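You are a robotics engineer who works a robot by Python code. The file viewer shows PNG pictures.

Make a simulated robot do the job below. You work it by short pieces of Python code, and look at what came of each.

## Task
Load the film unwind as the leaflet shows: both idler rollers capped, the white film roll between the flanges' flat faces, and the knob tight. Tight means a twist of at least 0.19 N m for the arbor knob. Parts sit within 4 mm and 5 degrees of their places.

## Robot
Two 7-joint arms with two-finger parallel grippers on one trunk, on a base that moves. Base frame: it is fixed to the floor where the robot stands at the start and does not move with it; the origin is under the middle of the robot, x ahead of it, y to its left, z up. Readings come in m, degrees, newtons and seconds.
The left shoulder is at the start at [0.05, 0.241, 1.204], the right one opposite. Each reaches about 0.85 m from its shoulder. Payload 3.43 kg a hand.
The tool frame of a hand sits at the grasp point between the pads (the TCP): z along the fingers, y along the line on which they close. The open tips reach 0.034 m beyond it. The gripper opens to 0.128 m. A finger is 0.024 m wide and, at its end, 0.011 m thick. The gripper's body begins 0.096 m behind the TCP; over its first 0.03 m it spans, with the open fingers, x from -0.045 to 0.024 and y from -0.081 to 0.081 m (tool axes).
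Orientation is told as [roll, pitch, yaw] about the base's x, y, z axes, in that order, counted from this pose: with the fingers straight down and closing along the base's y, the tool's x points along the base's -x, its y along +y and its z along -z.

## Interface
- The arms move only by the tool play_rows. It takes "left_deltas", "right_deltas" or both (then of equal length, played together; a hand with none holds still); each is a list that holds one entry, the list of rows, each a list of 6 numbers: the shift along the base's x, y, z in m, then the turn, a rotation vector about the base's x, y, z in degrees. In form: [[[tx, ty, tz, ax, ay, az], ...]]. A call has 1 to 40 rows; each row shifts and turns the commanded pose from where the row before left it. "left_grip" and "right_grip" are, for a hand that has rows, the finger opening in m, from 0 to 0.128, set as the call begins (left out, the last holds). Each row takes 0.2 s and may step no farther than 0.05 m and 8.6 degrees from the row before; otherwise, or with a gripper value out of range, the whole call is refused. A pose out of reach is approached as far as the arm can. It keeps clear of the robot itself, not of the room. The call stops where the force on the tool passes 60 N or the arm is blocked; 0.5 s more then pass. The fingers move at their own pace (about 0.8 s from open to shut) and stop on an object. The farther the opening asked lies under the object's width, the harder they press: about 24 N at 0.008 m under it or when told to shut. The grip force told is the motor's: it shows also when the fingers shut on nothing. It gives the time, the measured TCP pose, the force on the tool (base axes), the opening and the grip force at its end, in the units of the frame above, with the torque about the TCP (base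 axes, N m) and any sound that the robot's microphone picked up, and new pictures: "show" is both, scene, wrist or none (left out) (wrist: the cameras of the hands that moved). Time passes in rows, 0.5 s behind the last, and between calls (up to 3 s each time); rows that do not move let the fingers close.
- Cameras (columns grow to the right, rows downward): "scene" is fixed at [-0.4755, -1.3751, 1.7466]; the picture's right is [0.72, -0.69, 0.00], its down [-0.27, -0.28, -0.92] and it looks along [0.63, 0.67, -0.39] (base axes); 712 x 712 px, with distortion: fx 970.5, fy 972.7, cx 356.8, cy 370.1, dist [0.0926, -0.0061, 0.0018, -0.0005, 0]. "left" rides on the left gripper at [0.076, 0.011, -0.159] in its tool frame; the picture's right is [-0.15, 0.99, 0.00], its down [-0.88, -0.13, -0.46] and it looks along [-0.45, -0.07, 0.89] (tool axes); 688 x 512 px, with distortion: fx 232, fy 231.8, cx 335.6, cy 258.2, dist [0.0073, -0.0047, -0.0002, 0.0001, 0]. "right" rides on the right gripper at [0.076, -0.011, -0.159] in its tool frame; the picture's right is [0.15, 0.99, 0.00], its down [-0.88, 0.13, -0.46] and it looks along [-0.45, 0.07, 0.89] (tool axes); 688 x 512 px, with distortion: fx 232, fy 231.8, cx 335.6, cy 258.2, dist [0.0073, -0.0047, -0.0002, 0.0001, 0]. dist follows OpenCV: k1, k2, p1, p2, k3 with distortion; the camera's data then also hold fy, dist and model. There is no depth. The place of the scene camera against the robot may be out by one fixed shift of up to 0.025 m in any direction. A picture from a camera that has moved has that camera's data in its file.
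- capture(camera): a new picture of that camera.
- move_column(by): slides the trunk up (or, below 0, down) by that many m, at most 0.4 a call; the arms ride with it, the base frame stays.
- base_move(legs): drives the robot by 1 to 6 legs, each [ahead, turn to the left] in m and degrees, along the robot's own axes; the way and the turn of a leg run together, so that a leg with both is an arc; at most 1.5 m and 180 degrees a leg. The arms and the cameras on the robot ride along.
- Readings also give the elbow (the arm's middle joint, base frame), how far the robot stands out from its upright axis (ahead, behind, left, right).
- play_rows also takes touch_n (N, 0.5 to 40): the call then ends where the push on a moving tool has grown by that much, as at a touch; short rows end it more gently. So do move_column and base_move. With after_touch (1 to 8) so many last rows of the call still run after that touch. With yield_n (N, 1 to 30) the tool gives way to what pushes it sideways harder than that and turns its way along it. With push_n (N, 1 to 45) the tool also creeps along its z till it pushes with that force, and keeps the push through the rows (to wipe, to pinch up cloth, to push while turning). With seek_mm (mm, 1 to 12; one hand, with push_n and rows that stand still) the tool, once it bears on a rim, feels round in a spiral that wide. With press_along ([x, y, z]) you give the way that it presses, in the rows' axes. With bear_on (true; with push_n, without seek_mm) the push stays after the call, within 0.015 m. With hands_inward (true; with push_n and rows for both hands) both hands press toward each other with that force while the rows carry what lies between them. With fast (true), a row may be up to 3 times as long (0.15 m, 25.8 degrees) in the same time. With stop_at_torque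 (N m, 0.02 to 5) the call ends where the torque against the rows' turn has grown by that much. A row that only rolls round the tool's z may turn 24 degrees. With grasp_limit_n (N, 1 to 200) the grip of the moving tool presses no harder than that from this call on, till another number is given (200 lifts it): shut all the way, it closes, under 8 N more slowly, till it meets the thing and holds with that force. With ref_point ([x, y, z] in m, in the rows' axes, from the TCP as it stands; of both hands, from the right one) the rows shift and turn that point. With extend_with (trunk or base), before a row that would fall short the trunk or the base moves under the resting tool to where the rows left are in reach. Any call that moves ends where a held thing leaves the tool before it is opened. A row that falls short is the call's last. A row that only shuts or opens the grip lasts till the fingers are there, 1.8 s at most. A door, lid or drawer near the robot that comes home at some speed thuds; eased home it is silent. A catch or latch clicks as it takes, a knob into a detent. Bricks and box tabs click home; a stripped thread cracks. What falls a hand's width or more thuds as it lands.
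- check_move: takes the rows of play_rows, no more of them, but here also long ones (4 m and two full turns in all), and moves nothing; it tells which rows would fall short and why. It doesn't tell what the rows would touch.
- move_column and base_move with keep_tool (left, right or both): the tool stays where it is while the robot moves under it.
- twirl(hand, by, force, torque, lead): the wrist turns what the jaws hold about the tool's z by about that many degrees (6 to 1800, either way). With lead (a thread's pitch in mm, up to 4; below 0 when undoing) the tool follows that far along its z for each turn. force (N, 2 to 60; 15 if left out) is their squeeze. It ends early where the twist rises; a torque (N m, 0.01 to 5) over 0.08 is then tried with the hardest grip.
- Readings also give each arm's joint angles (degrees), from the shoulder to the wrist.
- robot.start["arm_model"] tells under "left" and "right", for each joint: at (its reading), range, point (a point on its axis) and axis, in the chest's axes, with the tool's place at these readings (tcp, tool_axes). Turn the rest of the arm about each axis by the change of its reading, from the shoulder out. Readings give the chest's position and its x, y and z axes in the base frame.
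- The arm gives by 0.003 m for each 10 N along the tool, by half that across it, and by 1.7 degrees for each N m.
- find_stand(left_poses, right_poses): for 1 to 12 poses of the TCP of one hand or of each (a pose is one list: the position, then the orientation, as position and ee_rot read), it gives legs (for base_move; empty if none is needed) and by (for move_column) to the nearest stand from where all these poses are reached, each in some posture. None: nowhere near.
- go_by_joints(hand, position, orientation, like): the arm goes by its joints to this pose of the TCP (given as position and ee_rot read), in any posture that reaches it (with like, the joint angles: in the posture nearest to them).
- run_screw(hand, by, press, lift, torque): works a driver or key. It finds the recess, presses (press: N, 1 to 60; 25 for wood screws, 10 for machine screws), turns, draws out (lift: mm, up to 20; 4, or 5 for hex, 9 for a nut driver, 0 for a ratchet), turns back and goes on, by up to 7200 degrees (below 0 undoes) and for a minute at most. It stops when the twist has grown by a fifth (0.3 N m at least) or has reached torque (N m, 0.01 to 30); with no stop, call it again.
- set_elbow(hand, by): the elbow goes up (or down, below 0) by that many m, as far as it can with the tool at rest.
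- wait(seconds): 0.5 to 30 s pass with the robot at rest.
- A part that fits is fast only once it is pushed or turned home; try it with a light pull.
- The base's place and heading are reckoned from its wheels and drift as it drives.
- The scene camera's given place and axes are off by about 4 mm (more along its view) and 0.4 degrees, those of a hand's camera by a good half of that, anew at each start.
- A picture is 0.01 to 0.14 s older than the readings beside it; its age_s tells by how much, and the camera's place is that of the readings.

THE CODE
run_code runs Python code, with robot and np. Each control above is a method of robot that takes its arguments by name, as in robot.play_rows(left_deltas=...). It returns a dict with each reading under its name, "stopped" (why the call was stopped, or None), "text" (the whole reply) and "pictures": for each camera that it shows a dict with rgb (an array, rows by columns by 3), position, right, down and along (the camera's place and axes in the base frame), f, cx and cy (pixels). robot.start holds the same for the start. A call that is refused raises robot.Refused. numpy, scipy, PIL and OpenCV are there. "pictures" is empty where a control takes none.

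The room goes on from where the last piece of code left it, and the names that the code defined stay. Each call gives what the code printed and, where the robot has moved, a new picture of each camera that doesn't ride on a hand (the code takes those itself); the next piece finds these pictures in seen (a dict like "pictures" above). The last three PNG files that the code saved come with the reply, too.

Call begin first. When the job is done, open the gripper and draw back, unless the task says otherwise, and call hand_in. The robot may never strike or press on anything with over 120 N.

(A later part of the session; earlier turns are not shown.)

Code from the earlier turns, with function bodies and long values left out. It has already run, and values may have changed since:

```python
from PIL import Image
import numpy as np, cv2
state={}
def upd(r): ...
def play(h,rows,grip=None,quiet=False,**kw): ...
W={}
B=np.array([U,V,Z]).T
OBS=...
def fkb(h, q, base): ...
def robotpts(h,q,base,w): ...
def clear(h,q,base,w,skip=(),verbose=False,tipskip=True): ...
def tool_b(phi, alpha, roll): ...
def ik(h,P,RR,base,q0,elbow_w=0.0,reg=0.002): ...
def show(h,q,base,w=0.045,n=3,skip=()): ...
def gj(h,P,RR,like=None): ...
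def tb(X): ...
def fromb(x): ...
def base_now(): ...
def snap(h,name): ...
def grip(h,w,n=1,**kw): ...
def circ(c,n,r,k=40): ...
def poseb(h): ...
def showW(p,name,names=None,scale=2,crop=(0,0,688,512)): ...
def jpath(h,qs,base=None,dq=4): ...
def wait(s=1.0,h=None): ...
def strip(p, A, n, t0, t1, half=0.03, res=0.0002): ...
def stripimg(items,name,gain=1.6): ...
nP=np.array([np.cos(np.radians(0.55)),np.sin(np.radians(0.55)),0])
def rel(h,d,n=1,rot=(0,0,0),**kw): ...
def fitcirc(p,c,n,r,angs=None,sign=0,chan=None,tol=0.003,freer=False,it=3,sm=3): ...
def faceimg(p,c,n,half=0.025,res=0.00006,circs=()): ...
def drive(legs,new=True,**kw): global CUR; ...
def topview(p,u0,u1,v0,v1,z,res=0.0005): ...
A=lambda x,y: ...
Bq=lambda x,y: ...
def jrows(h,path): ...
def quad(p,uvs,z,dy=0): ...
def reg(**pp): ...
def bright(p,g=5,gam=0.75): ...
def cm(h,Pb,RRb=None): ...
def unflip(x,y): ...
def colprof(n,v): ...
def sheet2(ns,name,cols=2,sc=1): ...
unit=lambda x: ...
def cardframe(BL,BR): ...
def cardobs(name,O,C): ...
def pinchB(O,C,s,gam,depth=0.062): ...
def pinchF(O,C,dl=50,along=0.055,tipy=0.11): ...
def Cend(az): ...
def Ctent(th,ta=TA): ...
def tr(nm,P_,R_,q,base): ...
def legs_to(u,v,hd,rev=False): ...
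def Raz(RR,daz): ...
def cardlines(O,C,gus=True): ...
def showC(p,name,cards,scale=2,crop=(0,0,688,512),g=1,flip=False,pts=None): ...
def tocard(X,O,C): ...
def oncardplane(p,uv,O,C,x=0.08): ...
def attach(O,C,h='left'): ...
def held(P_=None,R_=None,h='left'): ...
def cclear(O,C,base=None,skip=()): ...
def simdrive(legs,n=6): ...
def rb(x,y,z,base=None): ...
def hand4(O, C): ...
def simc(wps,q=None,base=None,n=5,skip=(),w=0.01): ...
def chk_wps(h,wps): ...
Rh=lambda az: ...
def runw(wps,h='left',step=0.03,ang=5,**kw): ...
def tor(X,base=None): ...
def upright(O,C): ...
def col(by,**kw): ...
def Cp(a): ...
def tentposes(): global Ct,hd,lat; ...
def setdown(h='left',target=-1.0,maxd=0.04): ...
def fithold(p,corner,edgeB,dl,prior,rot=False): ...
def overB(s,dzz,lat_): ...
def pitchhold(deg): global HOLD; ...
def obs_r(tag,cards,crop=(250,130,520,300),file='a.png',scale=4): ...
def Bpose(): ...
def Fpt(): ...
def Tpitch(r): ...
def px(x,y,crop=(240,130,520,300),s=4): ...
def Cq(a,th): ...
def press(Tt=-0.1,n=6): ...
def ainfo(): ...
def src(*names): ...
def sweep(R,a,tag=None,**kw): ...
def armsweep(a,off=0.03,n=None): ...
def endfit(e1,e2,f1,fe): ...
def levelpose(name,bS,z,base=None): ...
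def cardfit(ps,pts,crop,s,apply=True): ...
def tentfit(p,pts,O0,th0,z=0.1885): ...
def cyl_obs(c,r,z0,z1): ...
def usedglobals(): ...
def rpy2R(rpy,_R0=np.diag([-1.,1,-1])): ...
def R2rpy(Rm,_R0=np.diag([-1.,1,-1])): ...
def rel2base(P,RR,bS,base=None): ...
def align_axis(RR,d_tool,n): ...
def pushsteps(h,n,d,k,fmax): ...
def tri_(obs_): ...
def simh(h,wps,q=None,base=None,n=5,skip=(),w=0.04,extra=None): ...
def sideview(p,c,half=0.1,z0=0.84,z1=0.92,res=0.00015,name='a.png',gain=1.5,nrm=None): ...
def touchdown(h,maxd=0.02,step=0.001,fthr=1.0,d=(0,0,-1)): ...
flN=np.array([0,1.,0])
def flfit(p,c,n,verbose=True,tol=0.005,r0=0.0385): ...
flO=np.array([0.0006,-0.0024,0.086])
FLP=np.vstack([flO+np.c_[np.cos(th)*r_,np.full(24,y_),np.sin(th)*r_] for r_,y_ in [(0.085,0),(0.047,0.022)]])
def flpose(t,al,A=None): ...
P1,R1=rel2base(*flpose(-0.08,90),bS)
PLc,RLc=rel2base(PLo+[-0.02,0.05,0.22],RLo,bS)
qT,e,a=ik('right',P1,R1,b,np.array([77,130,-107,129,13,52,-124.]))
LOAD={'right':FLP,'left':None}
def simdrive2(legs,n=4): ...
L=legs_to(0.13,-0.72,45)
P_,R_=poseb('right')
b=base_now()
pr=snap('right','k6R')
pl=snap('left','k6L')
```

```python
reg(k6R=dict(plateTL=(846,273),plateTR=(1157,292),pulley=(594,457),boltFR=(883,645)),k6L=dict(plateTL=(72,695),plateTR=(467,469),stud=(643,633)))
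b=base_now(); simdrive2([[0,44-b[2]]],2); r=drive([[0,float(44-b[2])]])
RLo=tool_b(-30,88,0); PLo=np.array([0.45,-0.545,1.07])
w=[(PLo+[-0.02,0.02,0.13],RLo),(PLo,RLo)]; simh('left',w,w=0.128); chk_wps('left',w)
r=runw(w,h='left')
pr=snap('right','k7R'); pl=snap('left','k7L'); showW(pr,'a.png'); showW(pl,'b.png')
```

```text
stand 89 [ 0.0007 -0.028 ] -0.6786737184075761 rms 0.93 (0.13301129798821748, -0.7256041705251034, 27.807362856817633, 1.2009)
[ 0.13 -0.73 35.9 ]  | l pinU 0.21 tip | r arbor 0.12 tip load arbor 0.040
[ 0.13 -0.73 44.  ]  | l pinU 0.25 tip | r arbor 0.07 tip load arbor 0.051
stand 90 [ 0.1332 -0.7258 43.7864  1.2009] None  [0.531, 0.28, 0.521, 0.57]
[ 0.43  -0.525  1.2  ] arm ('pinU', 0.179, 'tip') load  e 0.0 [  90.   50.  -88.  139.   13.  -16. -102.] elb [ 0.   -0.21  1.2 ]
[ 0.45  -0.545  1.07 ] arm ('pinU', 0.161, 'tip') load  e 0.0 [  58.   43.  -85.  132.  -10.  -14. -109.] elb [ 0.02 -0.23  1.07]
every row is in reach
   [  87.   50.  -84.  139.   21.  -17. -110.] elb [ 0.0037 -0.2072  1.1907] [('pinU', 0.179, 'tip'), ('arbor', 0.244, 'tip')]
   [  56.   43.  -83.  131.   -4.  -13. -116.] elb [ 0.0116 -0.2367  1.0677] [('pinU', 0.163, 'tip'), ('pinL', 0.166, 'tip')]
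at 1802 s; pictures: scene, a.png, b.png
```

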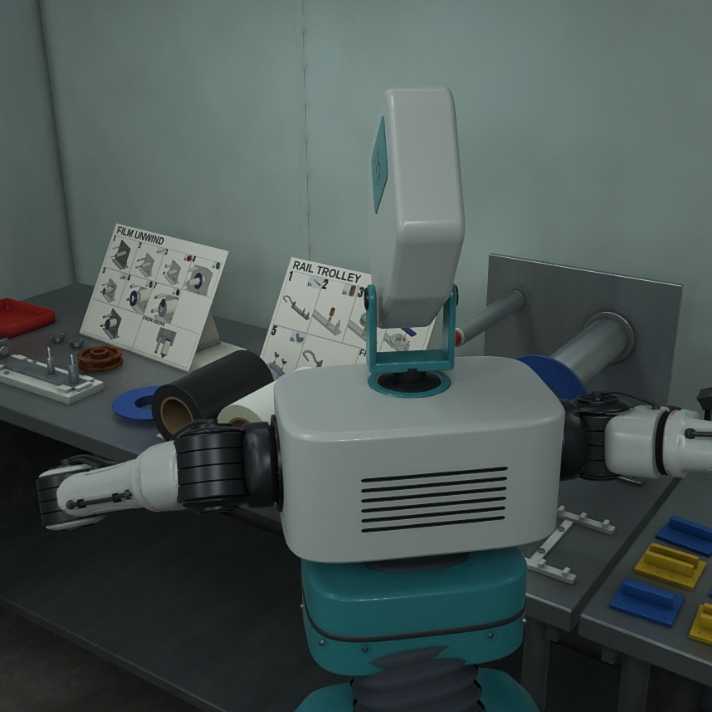

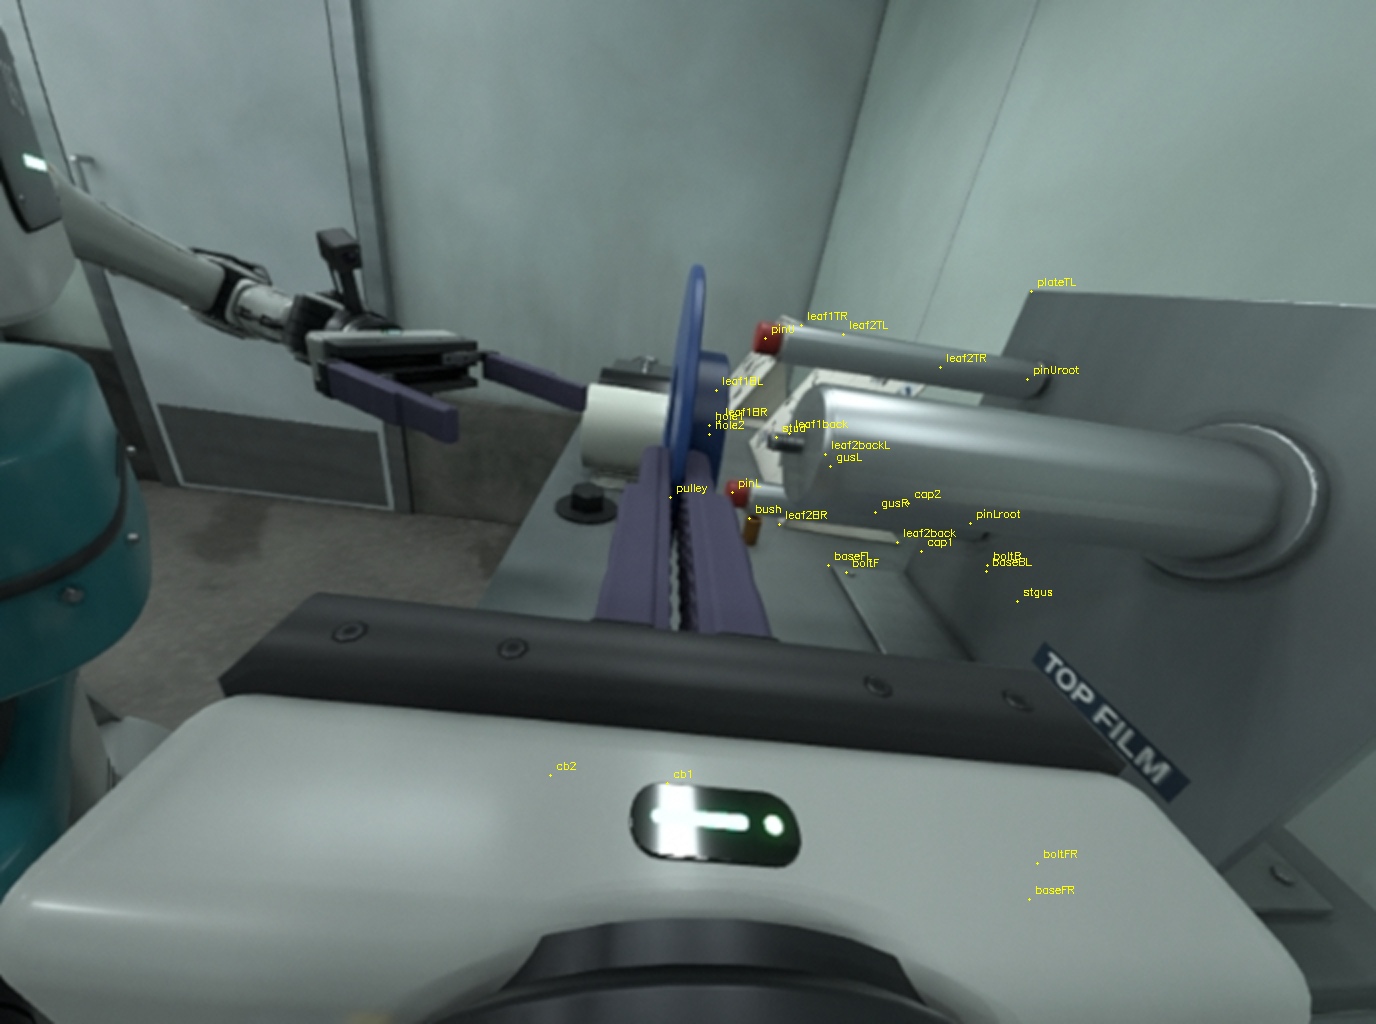

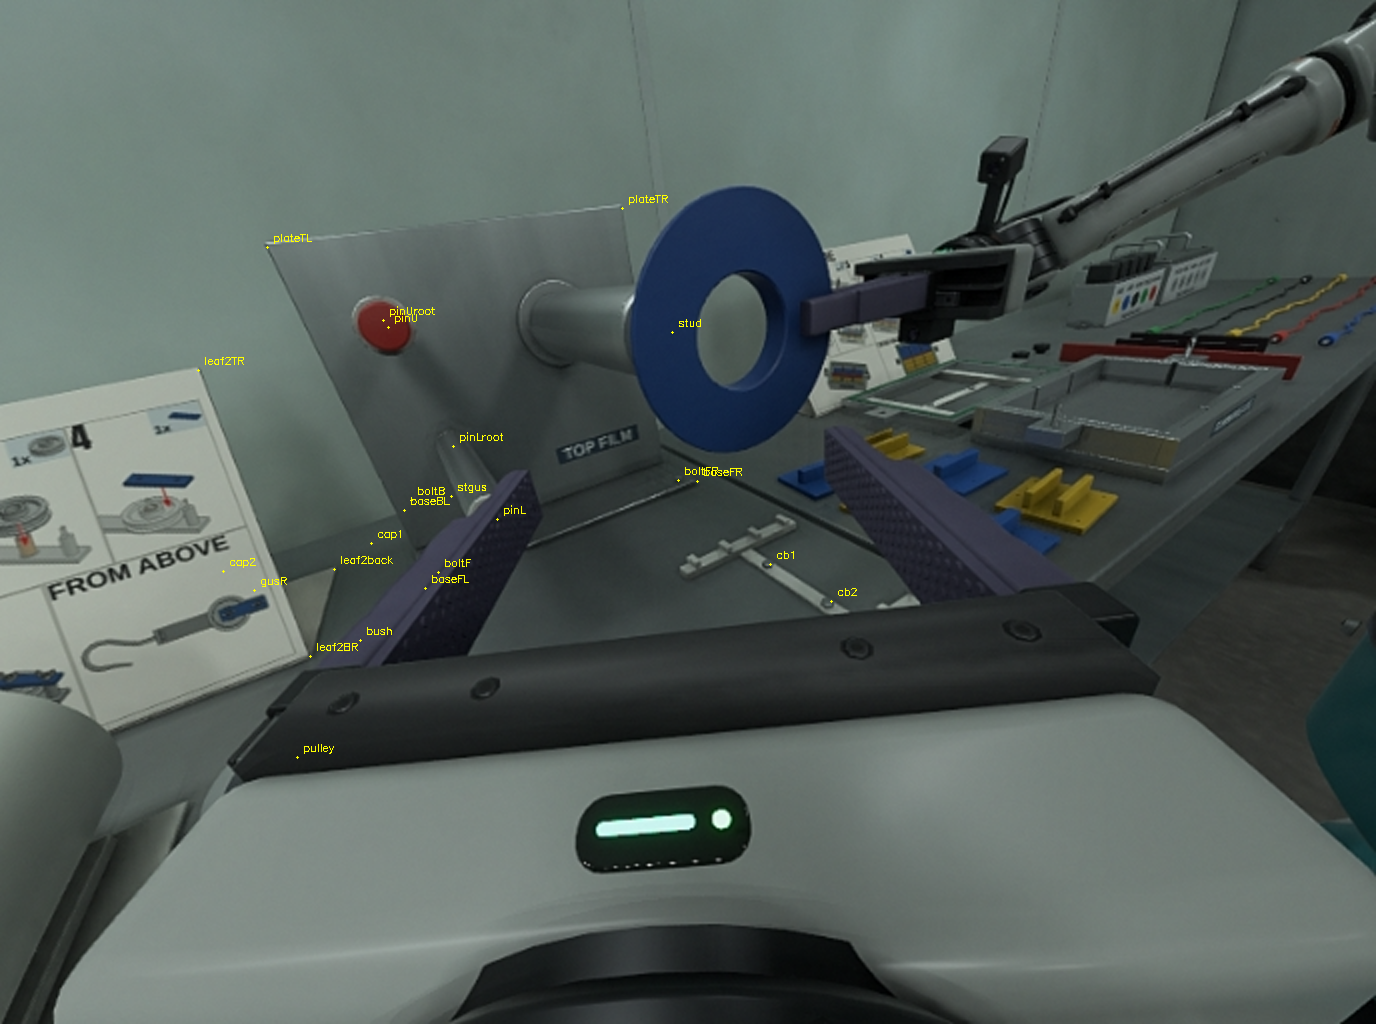

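```python
ARE=np.array([0.668,-0.664,1.1015])
P1,R1=flpose(-0.040,90); r=runw([(P1,R1)],h='right',step=0.01,ang=2); r=wait(0.5,'right')
def flview(tag,A=None,sgn=1):
    A=ARE if A is None else A
    pr=snap('right',tag+'R'); pl=snap('left',tag+'L'); P_,R_=poseb('right'); cm_=P_+R_@flO
    co,ro,eo=fitcirc(pl,cm_,nP,0.085,chan=[-1,0,1],sign=-1,freer=True,tol=0.007,angs=[(200,520)]); cb,rb_,eb_=fitcirc(pl,co,nP,0.039,freer=True,tol=0.003)
    print('model face',np.round(cm_,4),'t',round((cm_-A)@nP,4),'outer',np.round(co,4),round(ro,4),round(eo,4),'bore',np.round(cb,4),round(rb_,4))
    Image.fromarray(np.clip(faceimg(pl,A,nP,half=0.06,res=0.00012,circs=[(A,0.0375),(A,0.005),(A-nP*0.021,0.005),(cb,rb_),(cb+nP*0.022,rb_)]).astype(float)*1.5,0,255).astype(np.uint8)).save('a.png')
    stripimg([strip(pr,A,nP,-0.07,0.12,half=0.06,res=0.00015)],'b.png',gain=1.3); return pr,pl,cb
pr,pl,cb=flview('k8')
```

```text
[  78.  121. -103.  121.   14.   50. -121.] elb [ 0.4242 -1.1624  1.2259] [('arbor', 0.024, 'tip'), ('table', 0.193, 'wrist')]
right P [ 0.6337 -0.7501  1.1019] F [-0.11 -0.02 -2.18] T [-0.173  0.007 -0.02 ] w 0.0047 gf 24.1 
model face [ 0.631  -0.6641  1.1024] t -0.037 outer [ 0.631  -0.6659  1.1031] 0.0852 0.0005 bore [ 0.631  -0.6664  1.104 ] 0.0385
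at 1804 s; pictures: scene, a.png, b.png
```

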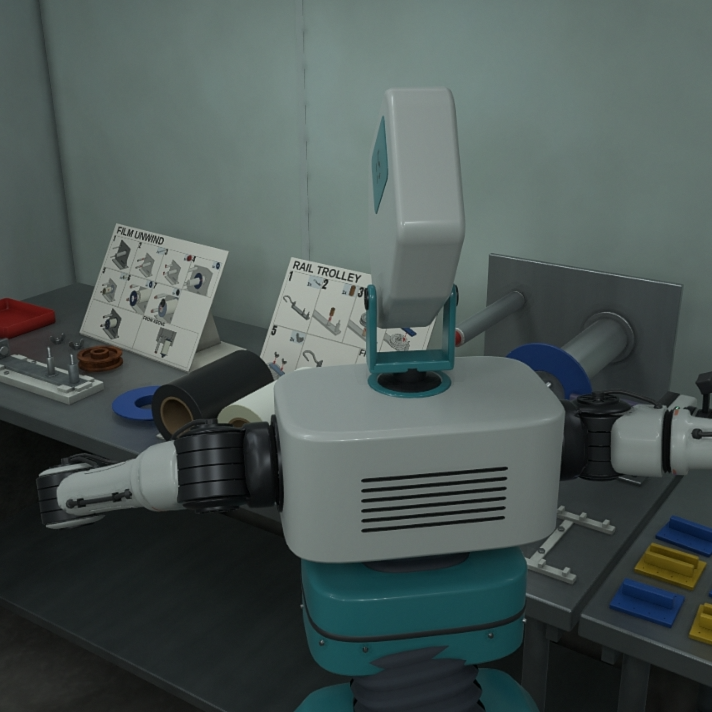

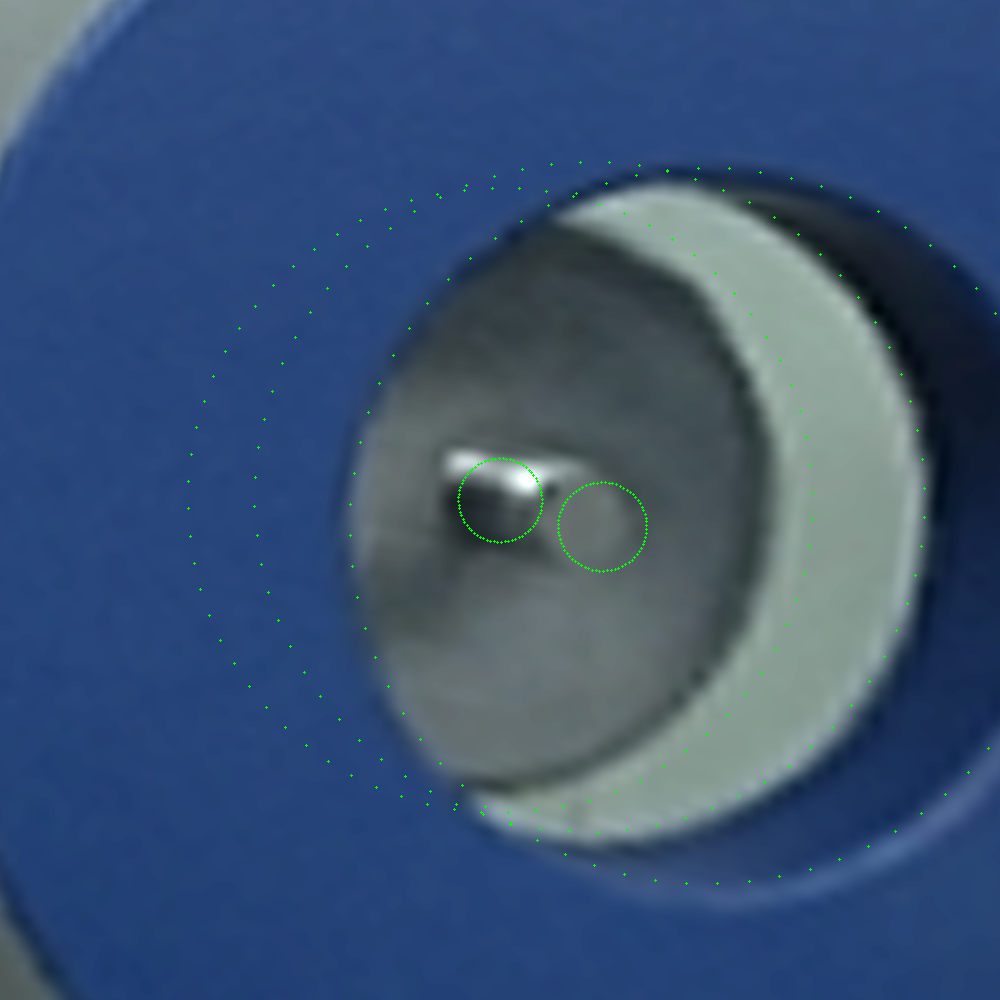

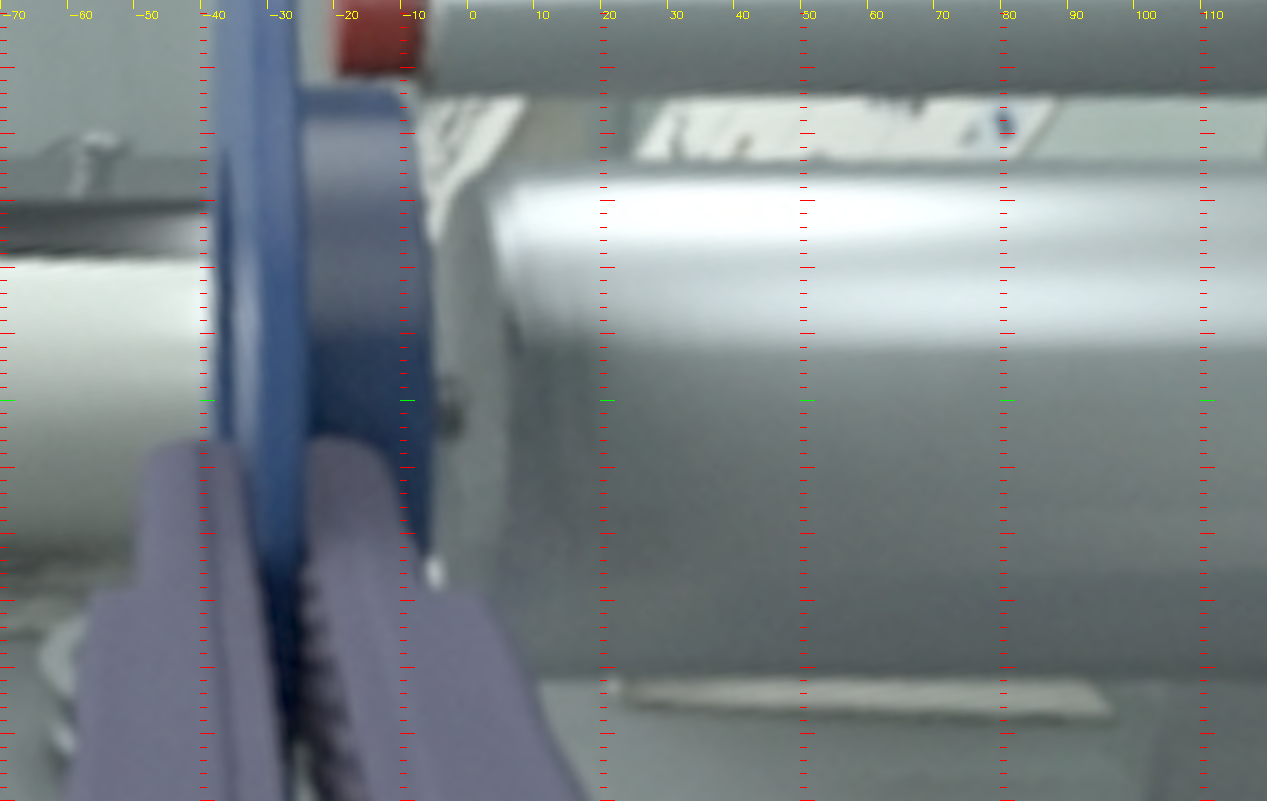

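```python
ARE=ARE+[0.0005,0.0019,0.0005]; flO=flO+[0,0.0025,0]
r=rel('right',nP*0.005+[0,0.006,-0.0018],5); r=wait(0.5,'right'); pr,pl,cb=flview('k9'); print(np.round((cb-ARE)*1000,1))
```

```text
right P [ 0.6387 -0.743   1.0997] F [ 0.2 -0.6 -2.1] T [-0.16 -0.01 -0.02] w 0.0047  
right P [ 0.6387 -0.7431  1.0996] F [-0.25  0.02 -2.12] T [-0.155 -0.007  0.03 ] w 0.0047 gf 24.0 
model face [ 0.6382 -0.6571  1.1001] t -0.0303 outer [ 0.6382 -0.6606  1.101 ] 0.0857 0.0005 bore [ 0.6382 -0.6611  1.1019] 0.0387
[-30.3   1.   -0.1]
at 1806 s; pictures: scene, a.png, b.png
```

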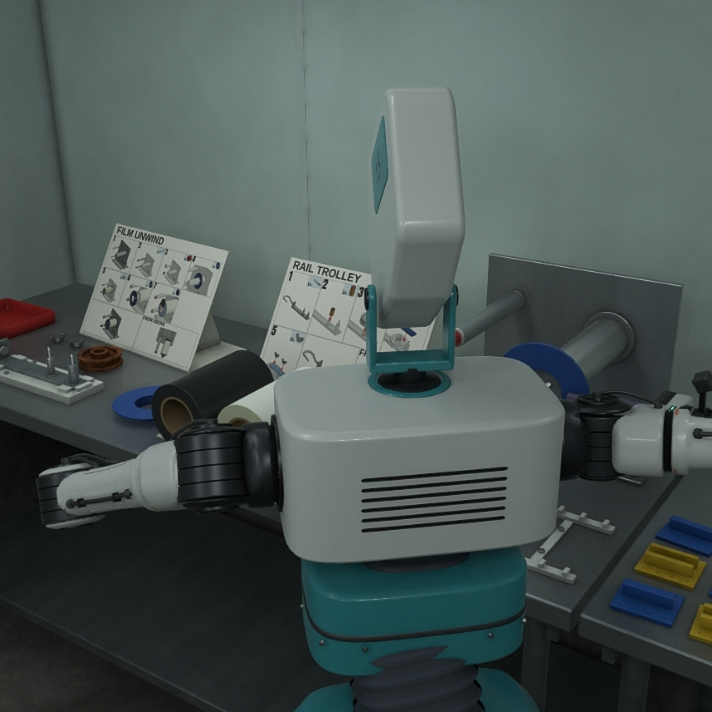

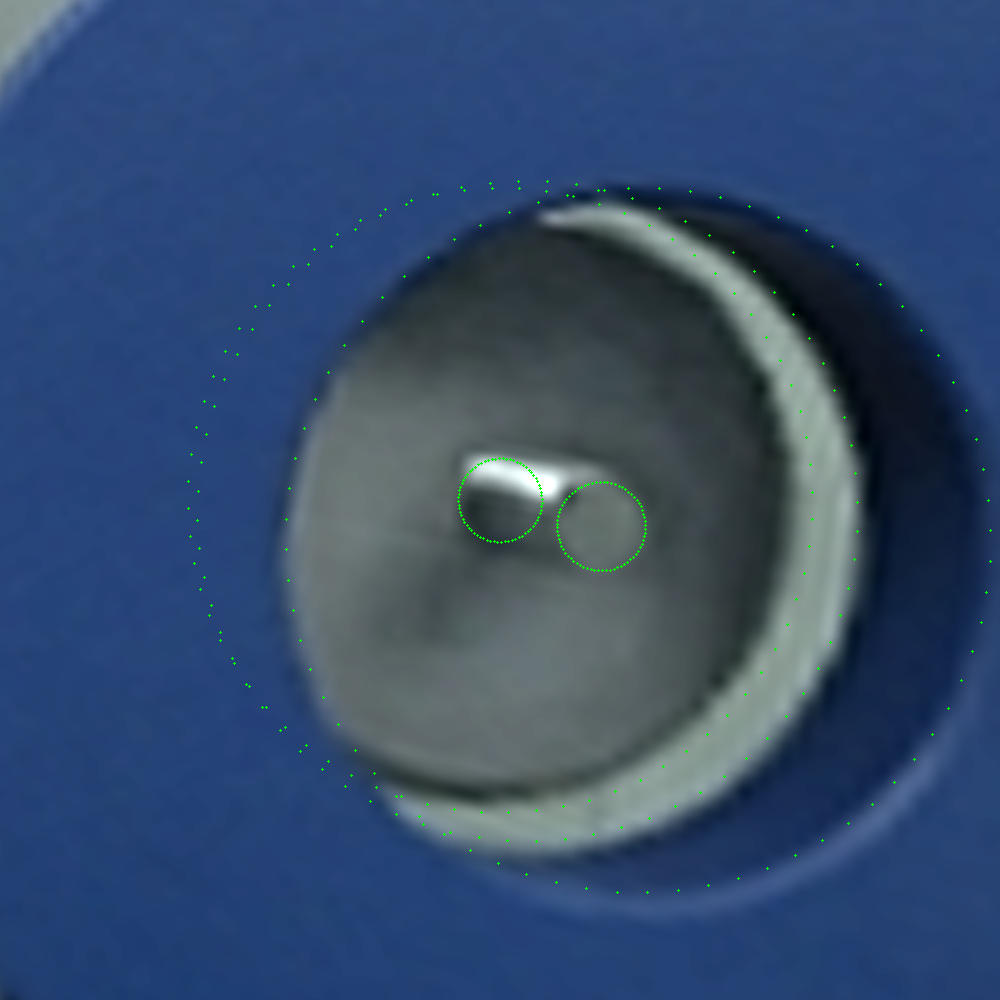

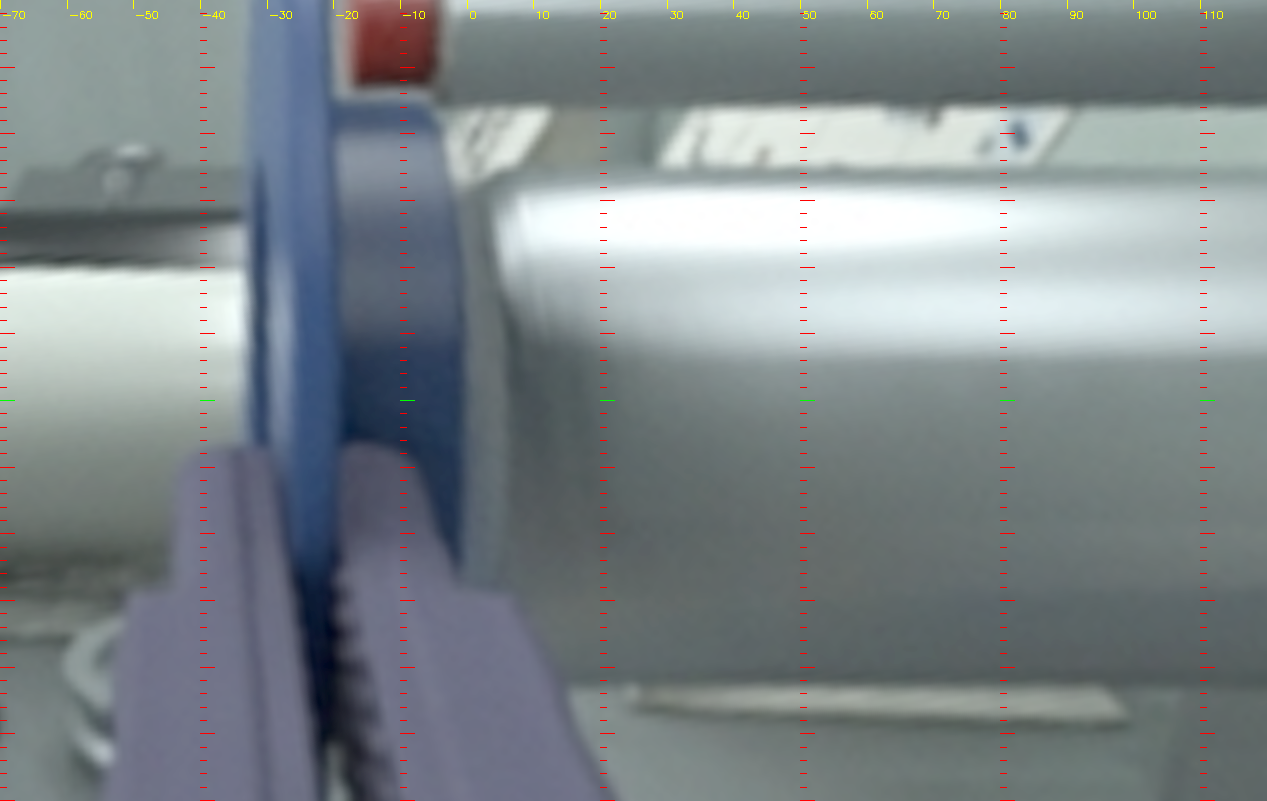

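```python
r=rel('right',[0,-0.0005,0.0004],1); r=wait(0.8,'right'); FW=B.T@np.array(r['right_mean force']); TW=B.T@np.array(r['right_ft_torque'])
def feed2(h,n,d,k,F0,fmax=5,gain=0.00018,tol=1.0,verbose=True):
    Pst=poseb(h)[0]
    for i in range(k):
        m=max(2,int(np.ceil(d/0.004))); r=play(h,[[*map(float,B@(n*d/m)),0,0,0]]*m,quiet=True,**({'touch_n':float(fmax+2)} if d>0.004 else {})); hd_=r.get('heard',''); st=r.get('stopped')
        r=robot.wait(seconds=0.5); upd(r); F=B.T@np.array(r[h+'_mean force'])-F0
        if verbose: print(i,np.round((poseb(h)[0]-Pst)*1000,1),'F',np.round(F,1),'T',np.round(B.T@np.array(r[h+'_ft_torque']),2),r[h+'_gripper_width'],hd_,r.get('heard',''))
        if -F@n>fmax or st: return False
        Fl=F-n*(F@n)
        if np.linalg.norm(Fl)>tol: play(h,[[*map(float,B@(Fl*gain)),0,0,0]],quiet=True)
    return True
print(feed2('right',nP,0.002,9,FW)); pr,pl,cb=flview('k10')
```

```text
right P [ 0.6371 -0.7453  1.1006] F [ 0.8  0.7 -2.9] T [-0.16 -0.02  0.02] w 0.0047  
right P [ 0.637  -0.7452  1.1006] F [-0.1  -0.07 -1.74] T [-0.138 -0.021 -0.02 ] w 0.0047 gf 23.5 
0 [ 0.7  0.7 -0.8] F [ 0.1  0.1 -0. ] T [-0.19 -0.01 -0.02] 0.0047  
1 [3.3 2.5 0.1] F [ 0.   0.2 -0.4] T [-0.15  0.02  0.01] 0.0047  
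2 [4.7 1.7 0.3] F [-0. -0. -0.] T [-0.15  0.    0.  ] 0.0047  
3 [7.5 0.5 0.1] F [ 0.1  0.2 -0.3] T [-0.16  0.01  0.  ] 0.0047  
4 [10.3 -0.3  0. ] F [-0.2  0.2 -0.1] T [-0.16 -0.01  0.  ] 0.0047  
5 [10.9  0.2 -0.6] F [ 0.5 -0.1  0. ] T [-0.17  0.02 -0.01] 0.0047  
6 [14.  -0.5 -1.9] F [ 0.2 -0.7  0.8] T [-0.06  0.    0.01] 0.0047  
7 [14.   0.3 -0.1] F [-0.2 -0.9  0.5] T [-0.15 -0.01 -0.04] 0.0047  
8 [17.9 -0.1 -0.8] F [-0.4 -0.3  0. ] T [-0.09 -0.02  0.  ] 0.0047  
True
model face [ 0.655  -0.6592  1.1004] t -0.0135 outer [ 0.655  -0.6611  1.1018] 0.0855 0.0003 bore [ 0.655  -0.6619  1.1025] 0.0384
at 1819 s; pictures: scene, a.png, b.png
```

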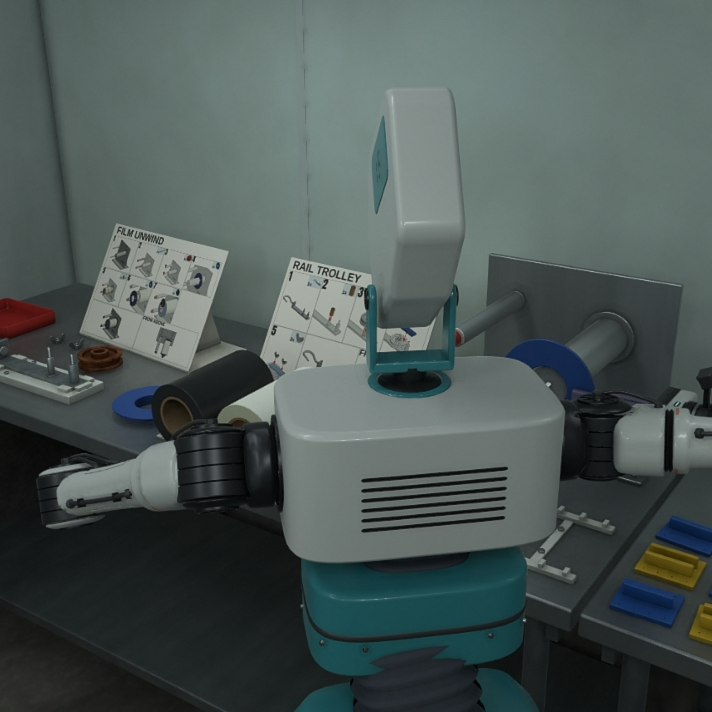

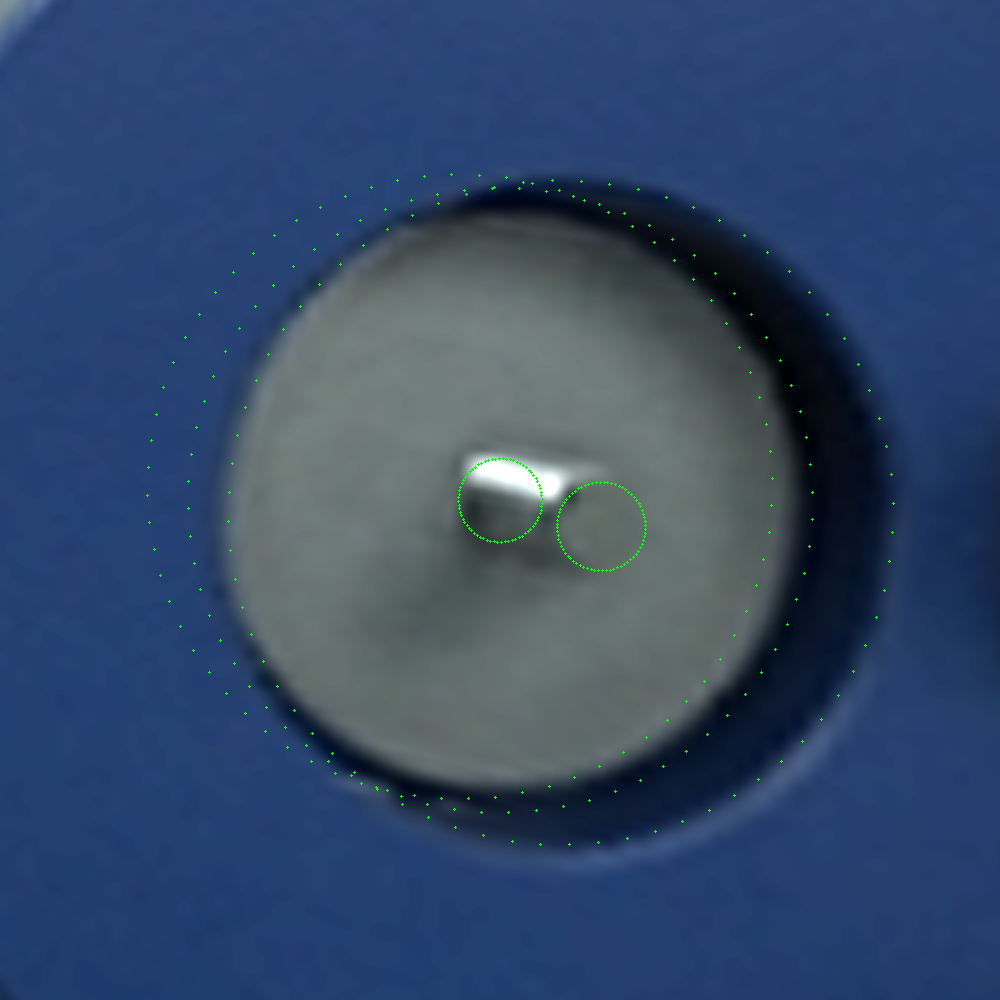

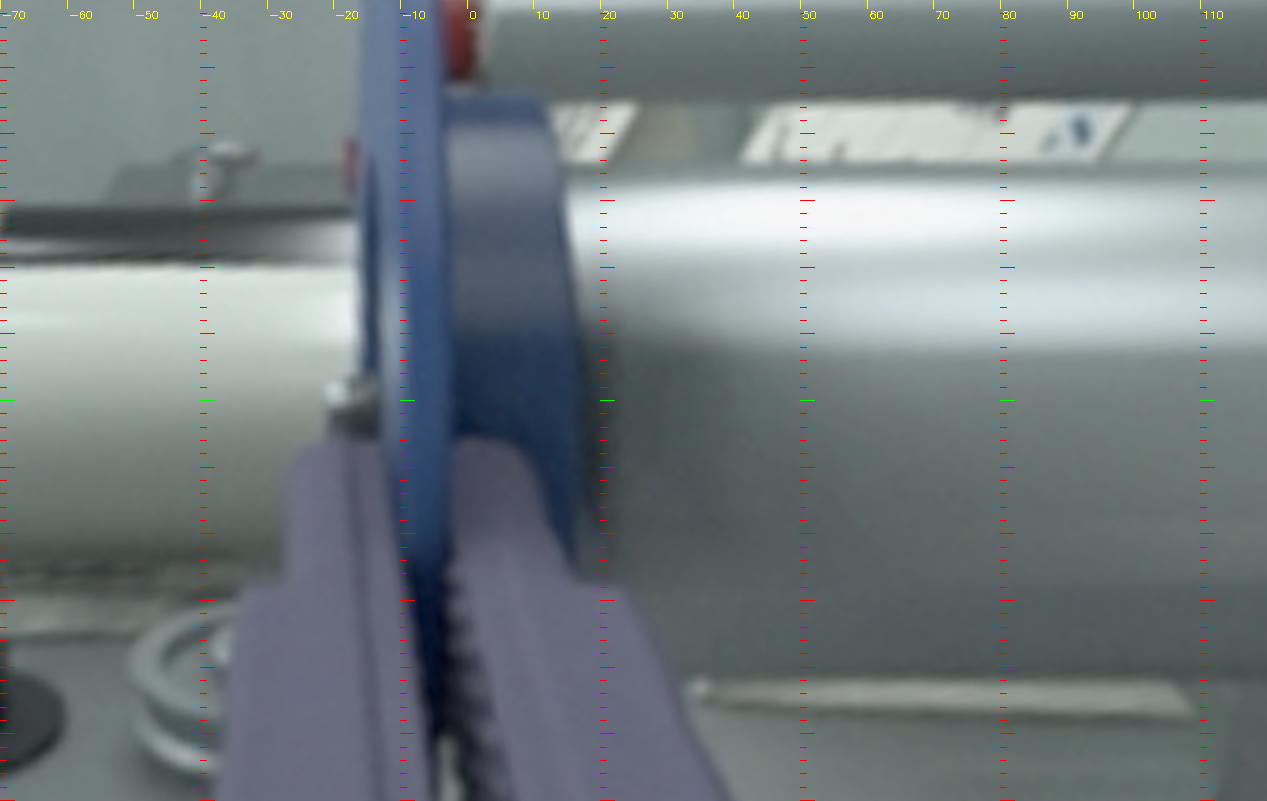

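```python
print(cm('right',poseb('right')[0]+nP*0.26))
ok=feed2('right',nP,0.02,11,FW,fmax=5)
P_,R_=poseb('right'); print('t face',(P_+R_@flO-ARE)@nP); show('right',np.array(state['right_joint angles']),base_now(),0.005,skip=('arbor',))
pr=snap('right','k11R'); showC(pr,'a.png',[],scale=2,g=1.3)
```

```text
every row is in reach
0 [21.9  0.5  1.1] F [-0.   0.1  0.2] T [-0.15  0.01  0.01] 0.0047  
1 [39.8  0.7  0.3] F [-0.3 -0.1 -0.4] T [-0.16  0.    0.  ] 0.0047  
2 [60.7  0.8  0.1] F [-0.3 -1.1  0.2] T [-0.13 -0.01  0.  ] 0.0047  
3 [80.   0.7  1.2] F [ 0.  -0.4 -0.8] T [-0.16 -0.01  0.  ] 0.0047  
4 [100.4   0.7   0. ] F [-0.4 -1.9 -0.1] T [-0.14 -0.05 -0.02] 0.0047  
5 [121.    1.6   1. ] F [-0.1 -0.8 -0. ] T [-0.14 -0.04 -0.01] 0.0047  
6 [139.7   1.1   1.4] F [ 0.3 -1.4  0.2] T [-0.14  0.    0.  ] 0.0047  
7 [159.3   0.4   0.3] F [-0.6 -2.2  1.1] T [-0.09 -0.03 -0.03] 0.0047  
8 [180.8   0.8   1.3] F [ 0.3 -0.2 -0.2] T [-0.16  0.02  0.04] 0.0047  
9 [200.4   1.2   1.5] F [ 0.4 -0.2 -0.5] T [-0.2  -0.02 -0.02] 0.0047  
10 [219.7   1.2   1.6] F [ 0.4 -1.2 -0.2] T [-0.13  0.05  0.  ] 0.0047  
t face 0.206055257794014
   [  78.   81.  -96.   54.   14.   75. -107.] elb [ 0.5933 -1.0393  1.1833] [('plate', 0.042, 'finger'), ('table', 0.19, 'wrist'), ('standbase', 0.202, 'box')]
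at 1843 s; pictures: scene, a.png
```

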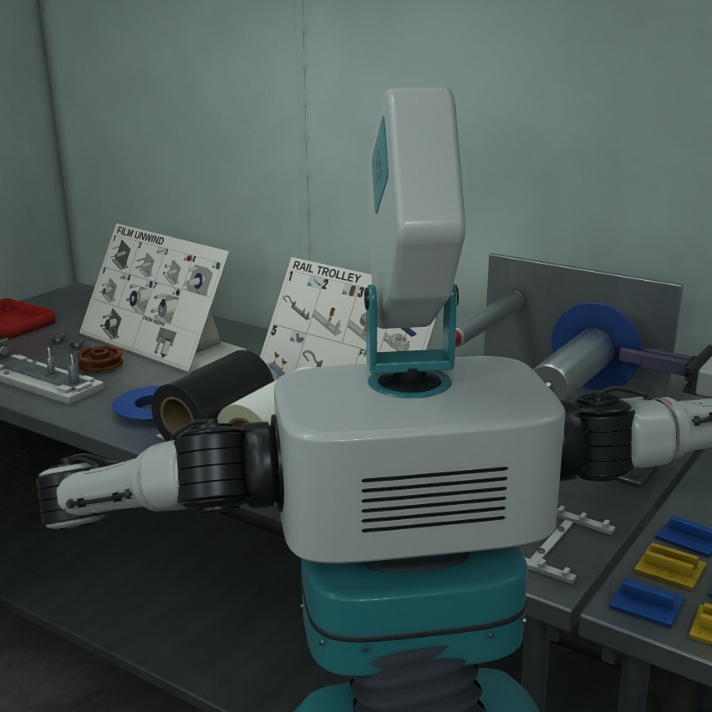

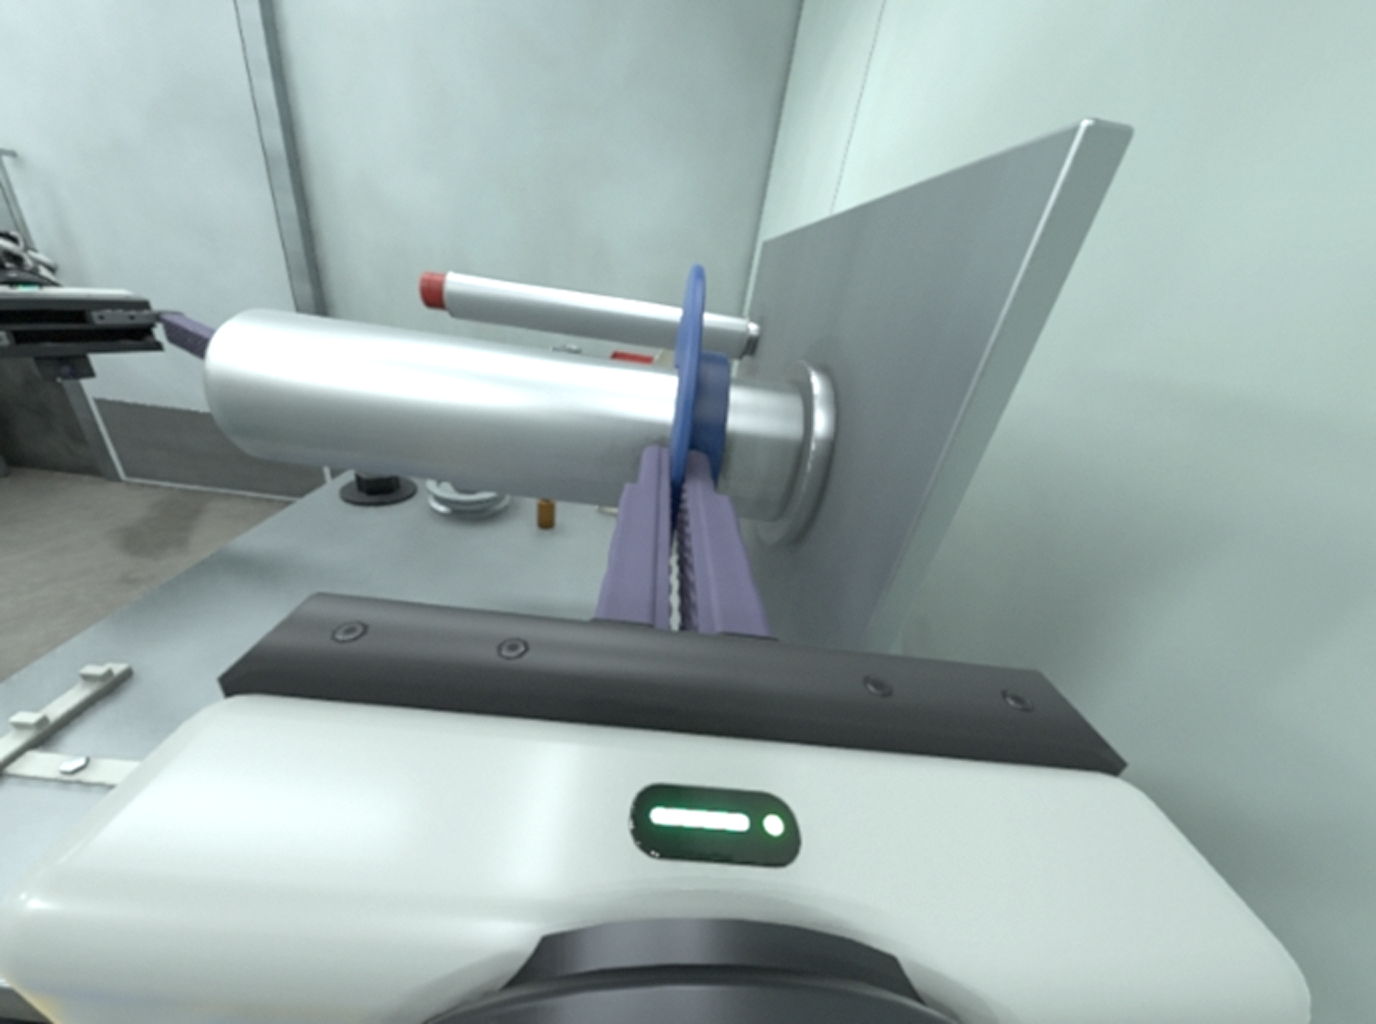

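```python
print(tb(W['plateTR']),poseb('right')[0])
ok=feed2('right',nP,0.014,2,FW,fmax=4)
ok=feed2('right',nP,0.002,9,FW,fmax=3.5)
P_,R_=poseb('right'); print('t face',(P_+R_@flO-ARE)@nP)
pr=snap('right','k12R'); stripimg([strip(pr,ARE,nP,0.17,0.32,half=0.06,res=0.00012)],'a.png',gain=1.1)
```

```text
[ 0.9481 -0.7811  1.2195] [ 0.8746 -0.7441  1.1014]
0 [13.8 -0.8  0.5] F [-0.9 -2.1 -0.7] T [-0.18 -0.    0.04] 0.0047  
1 [28.2  0.6 -0.8] F [ 0.1 -1.  -0.2] T [-0.18  0.01 -0.03] 0.0047  
0 [ 1.8 -1.3 -0.9] F [-0.4 -1.8 -0.8] T [-0.21  0.03  0.02] 0.0047  
1 [ 4.6 -1.2  1. ] F [ 0.2  0.2 -0.5] T [-0.15  0.01 -0.01] 0.0047  
2 [ 6.7 -1.2  1.4] F [ 0.2 -1.2 -0.7] T [-0.23  0.07  0.04] 0.0047  
3 [ 7.  -1.   1.2] F [ 0.5  0.1 -0.4] T [-0.16  0.02  0.  ] 0.0047  
4 [10.5 -0.  -0.2] F [ 0.1 -1.  -0.5] T [-0.18 -0.    0.03] 0.0047  
5 [10.8 -0.7 -0.5] F [-2.5 -0.9 -0.8] T [-0.14  0.01  0.14] 0.0047  
6 [11.1 -0.8 -0.4] F [-5.4 -0.7 -0.9] T [-0.19 -0.05  0.21] 0.0047  
t face 0.2443954204195616
at 1856 s; pictures: scene, a.png
```

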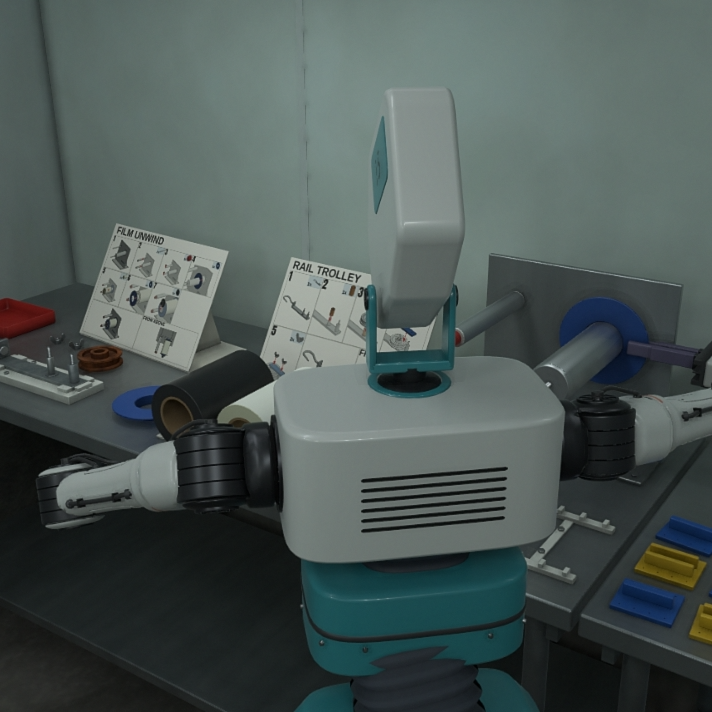

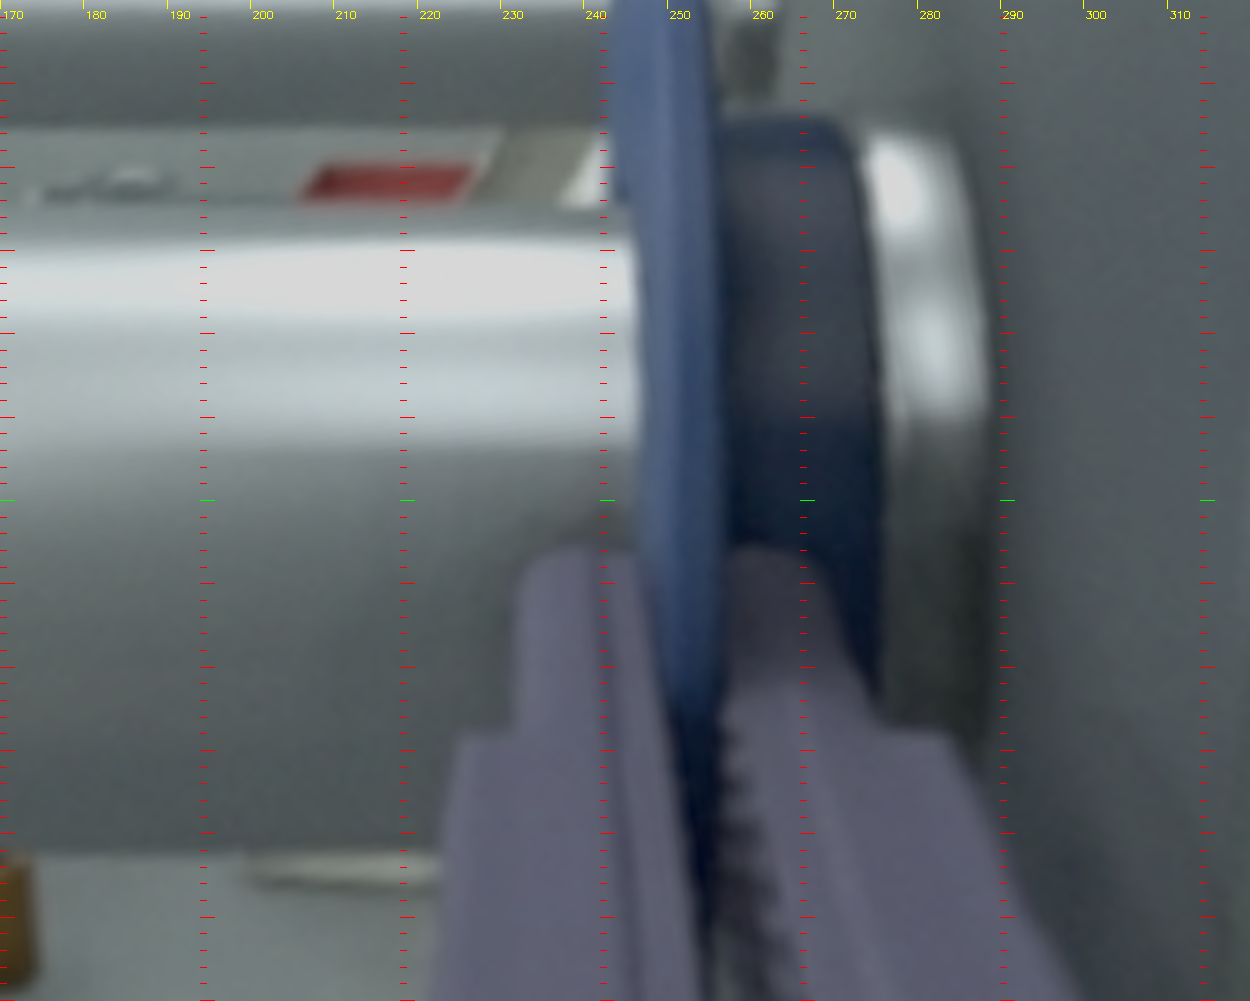

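```python
r=rel('right',-nP*0.001,1); r=grip('right',0.016,n=4,quiet=True); r=wait(0.5,'right')
P_,R_=poseb('right'); print(cm('right',P_-R_[:,2]*0.055))
r=rel('right',-R_[:,2]*0.055,14,touch_n=3)
pr=snap('right','k13R'); stripimg([strip(pr,ARE,nP,0.17,0.32,half=0.1,res=0.00018)],'a.png',gain=1.1)
```

```text
right P [ 0.9137 -0.7442  1.1002] F [-2.7  0.3 -2.6] T [-0.19 -0.03  0.12] w 0.0047  
right P [ 0.9153 -0.7444  1.101 ] F [-0.13  0.02 -0.14] T [-0.013  0.034  0.   ] w 0.0159 gf 0.1 
right hand would fall short: row 1 (row 1: the arm is stretched; short by 0.009 m and 0.0 degrees; the last pose is in reach with the trunk moved by -0.05 m; with extend_with the robot looks for a place from which the rows are in reach)
right P [ 0.9156 -0.7867  1.1002] F [-0.6 -0.1 -0.5] T [ 0.02  0.02 -0.02] w 0.0159
at 1861 s; pictures: scene, a.png
```

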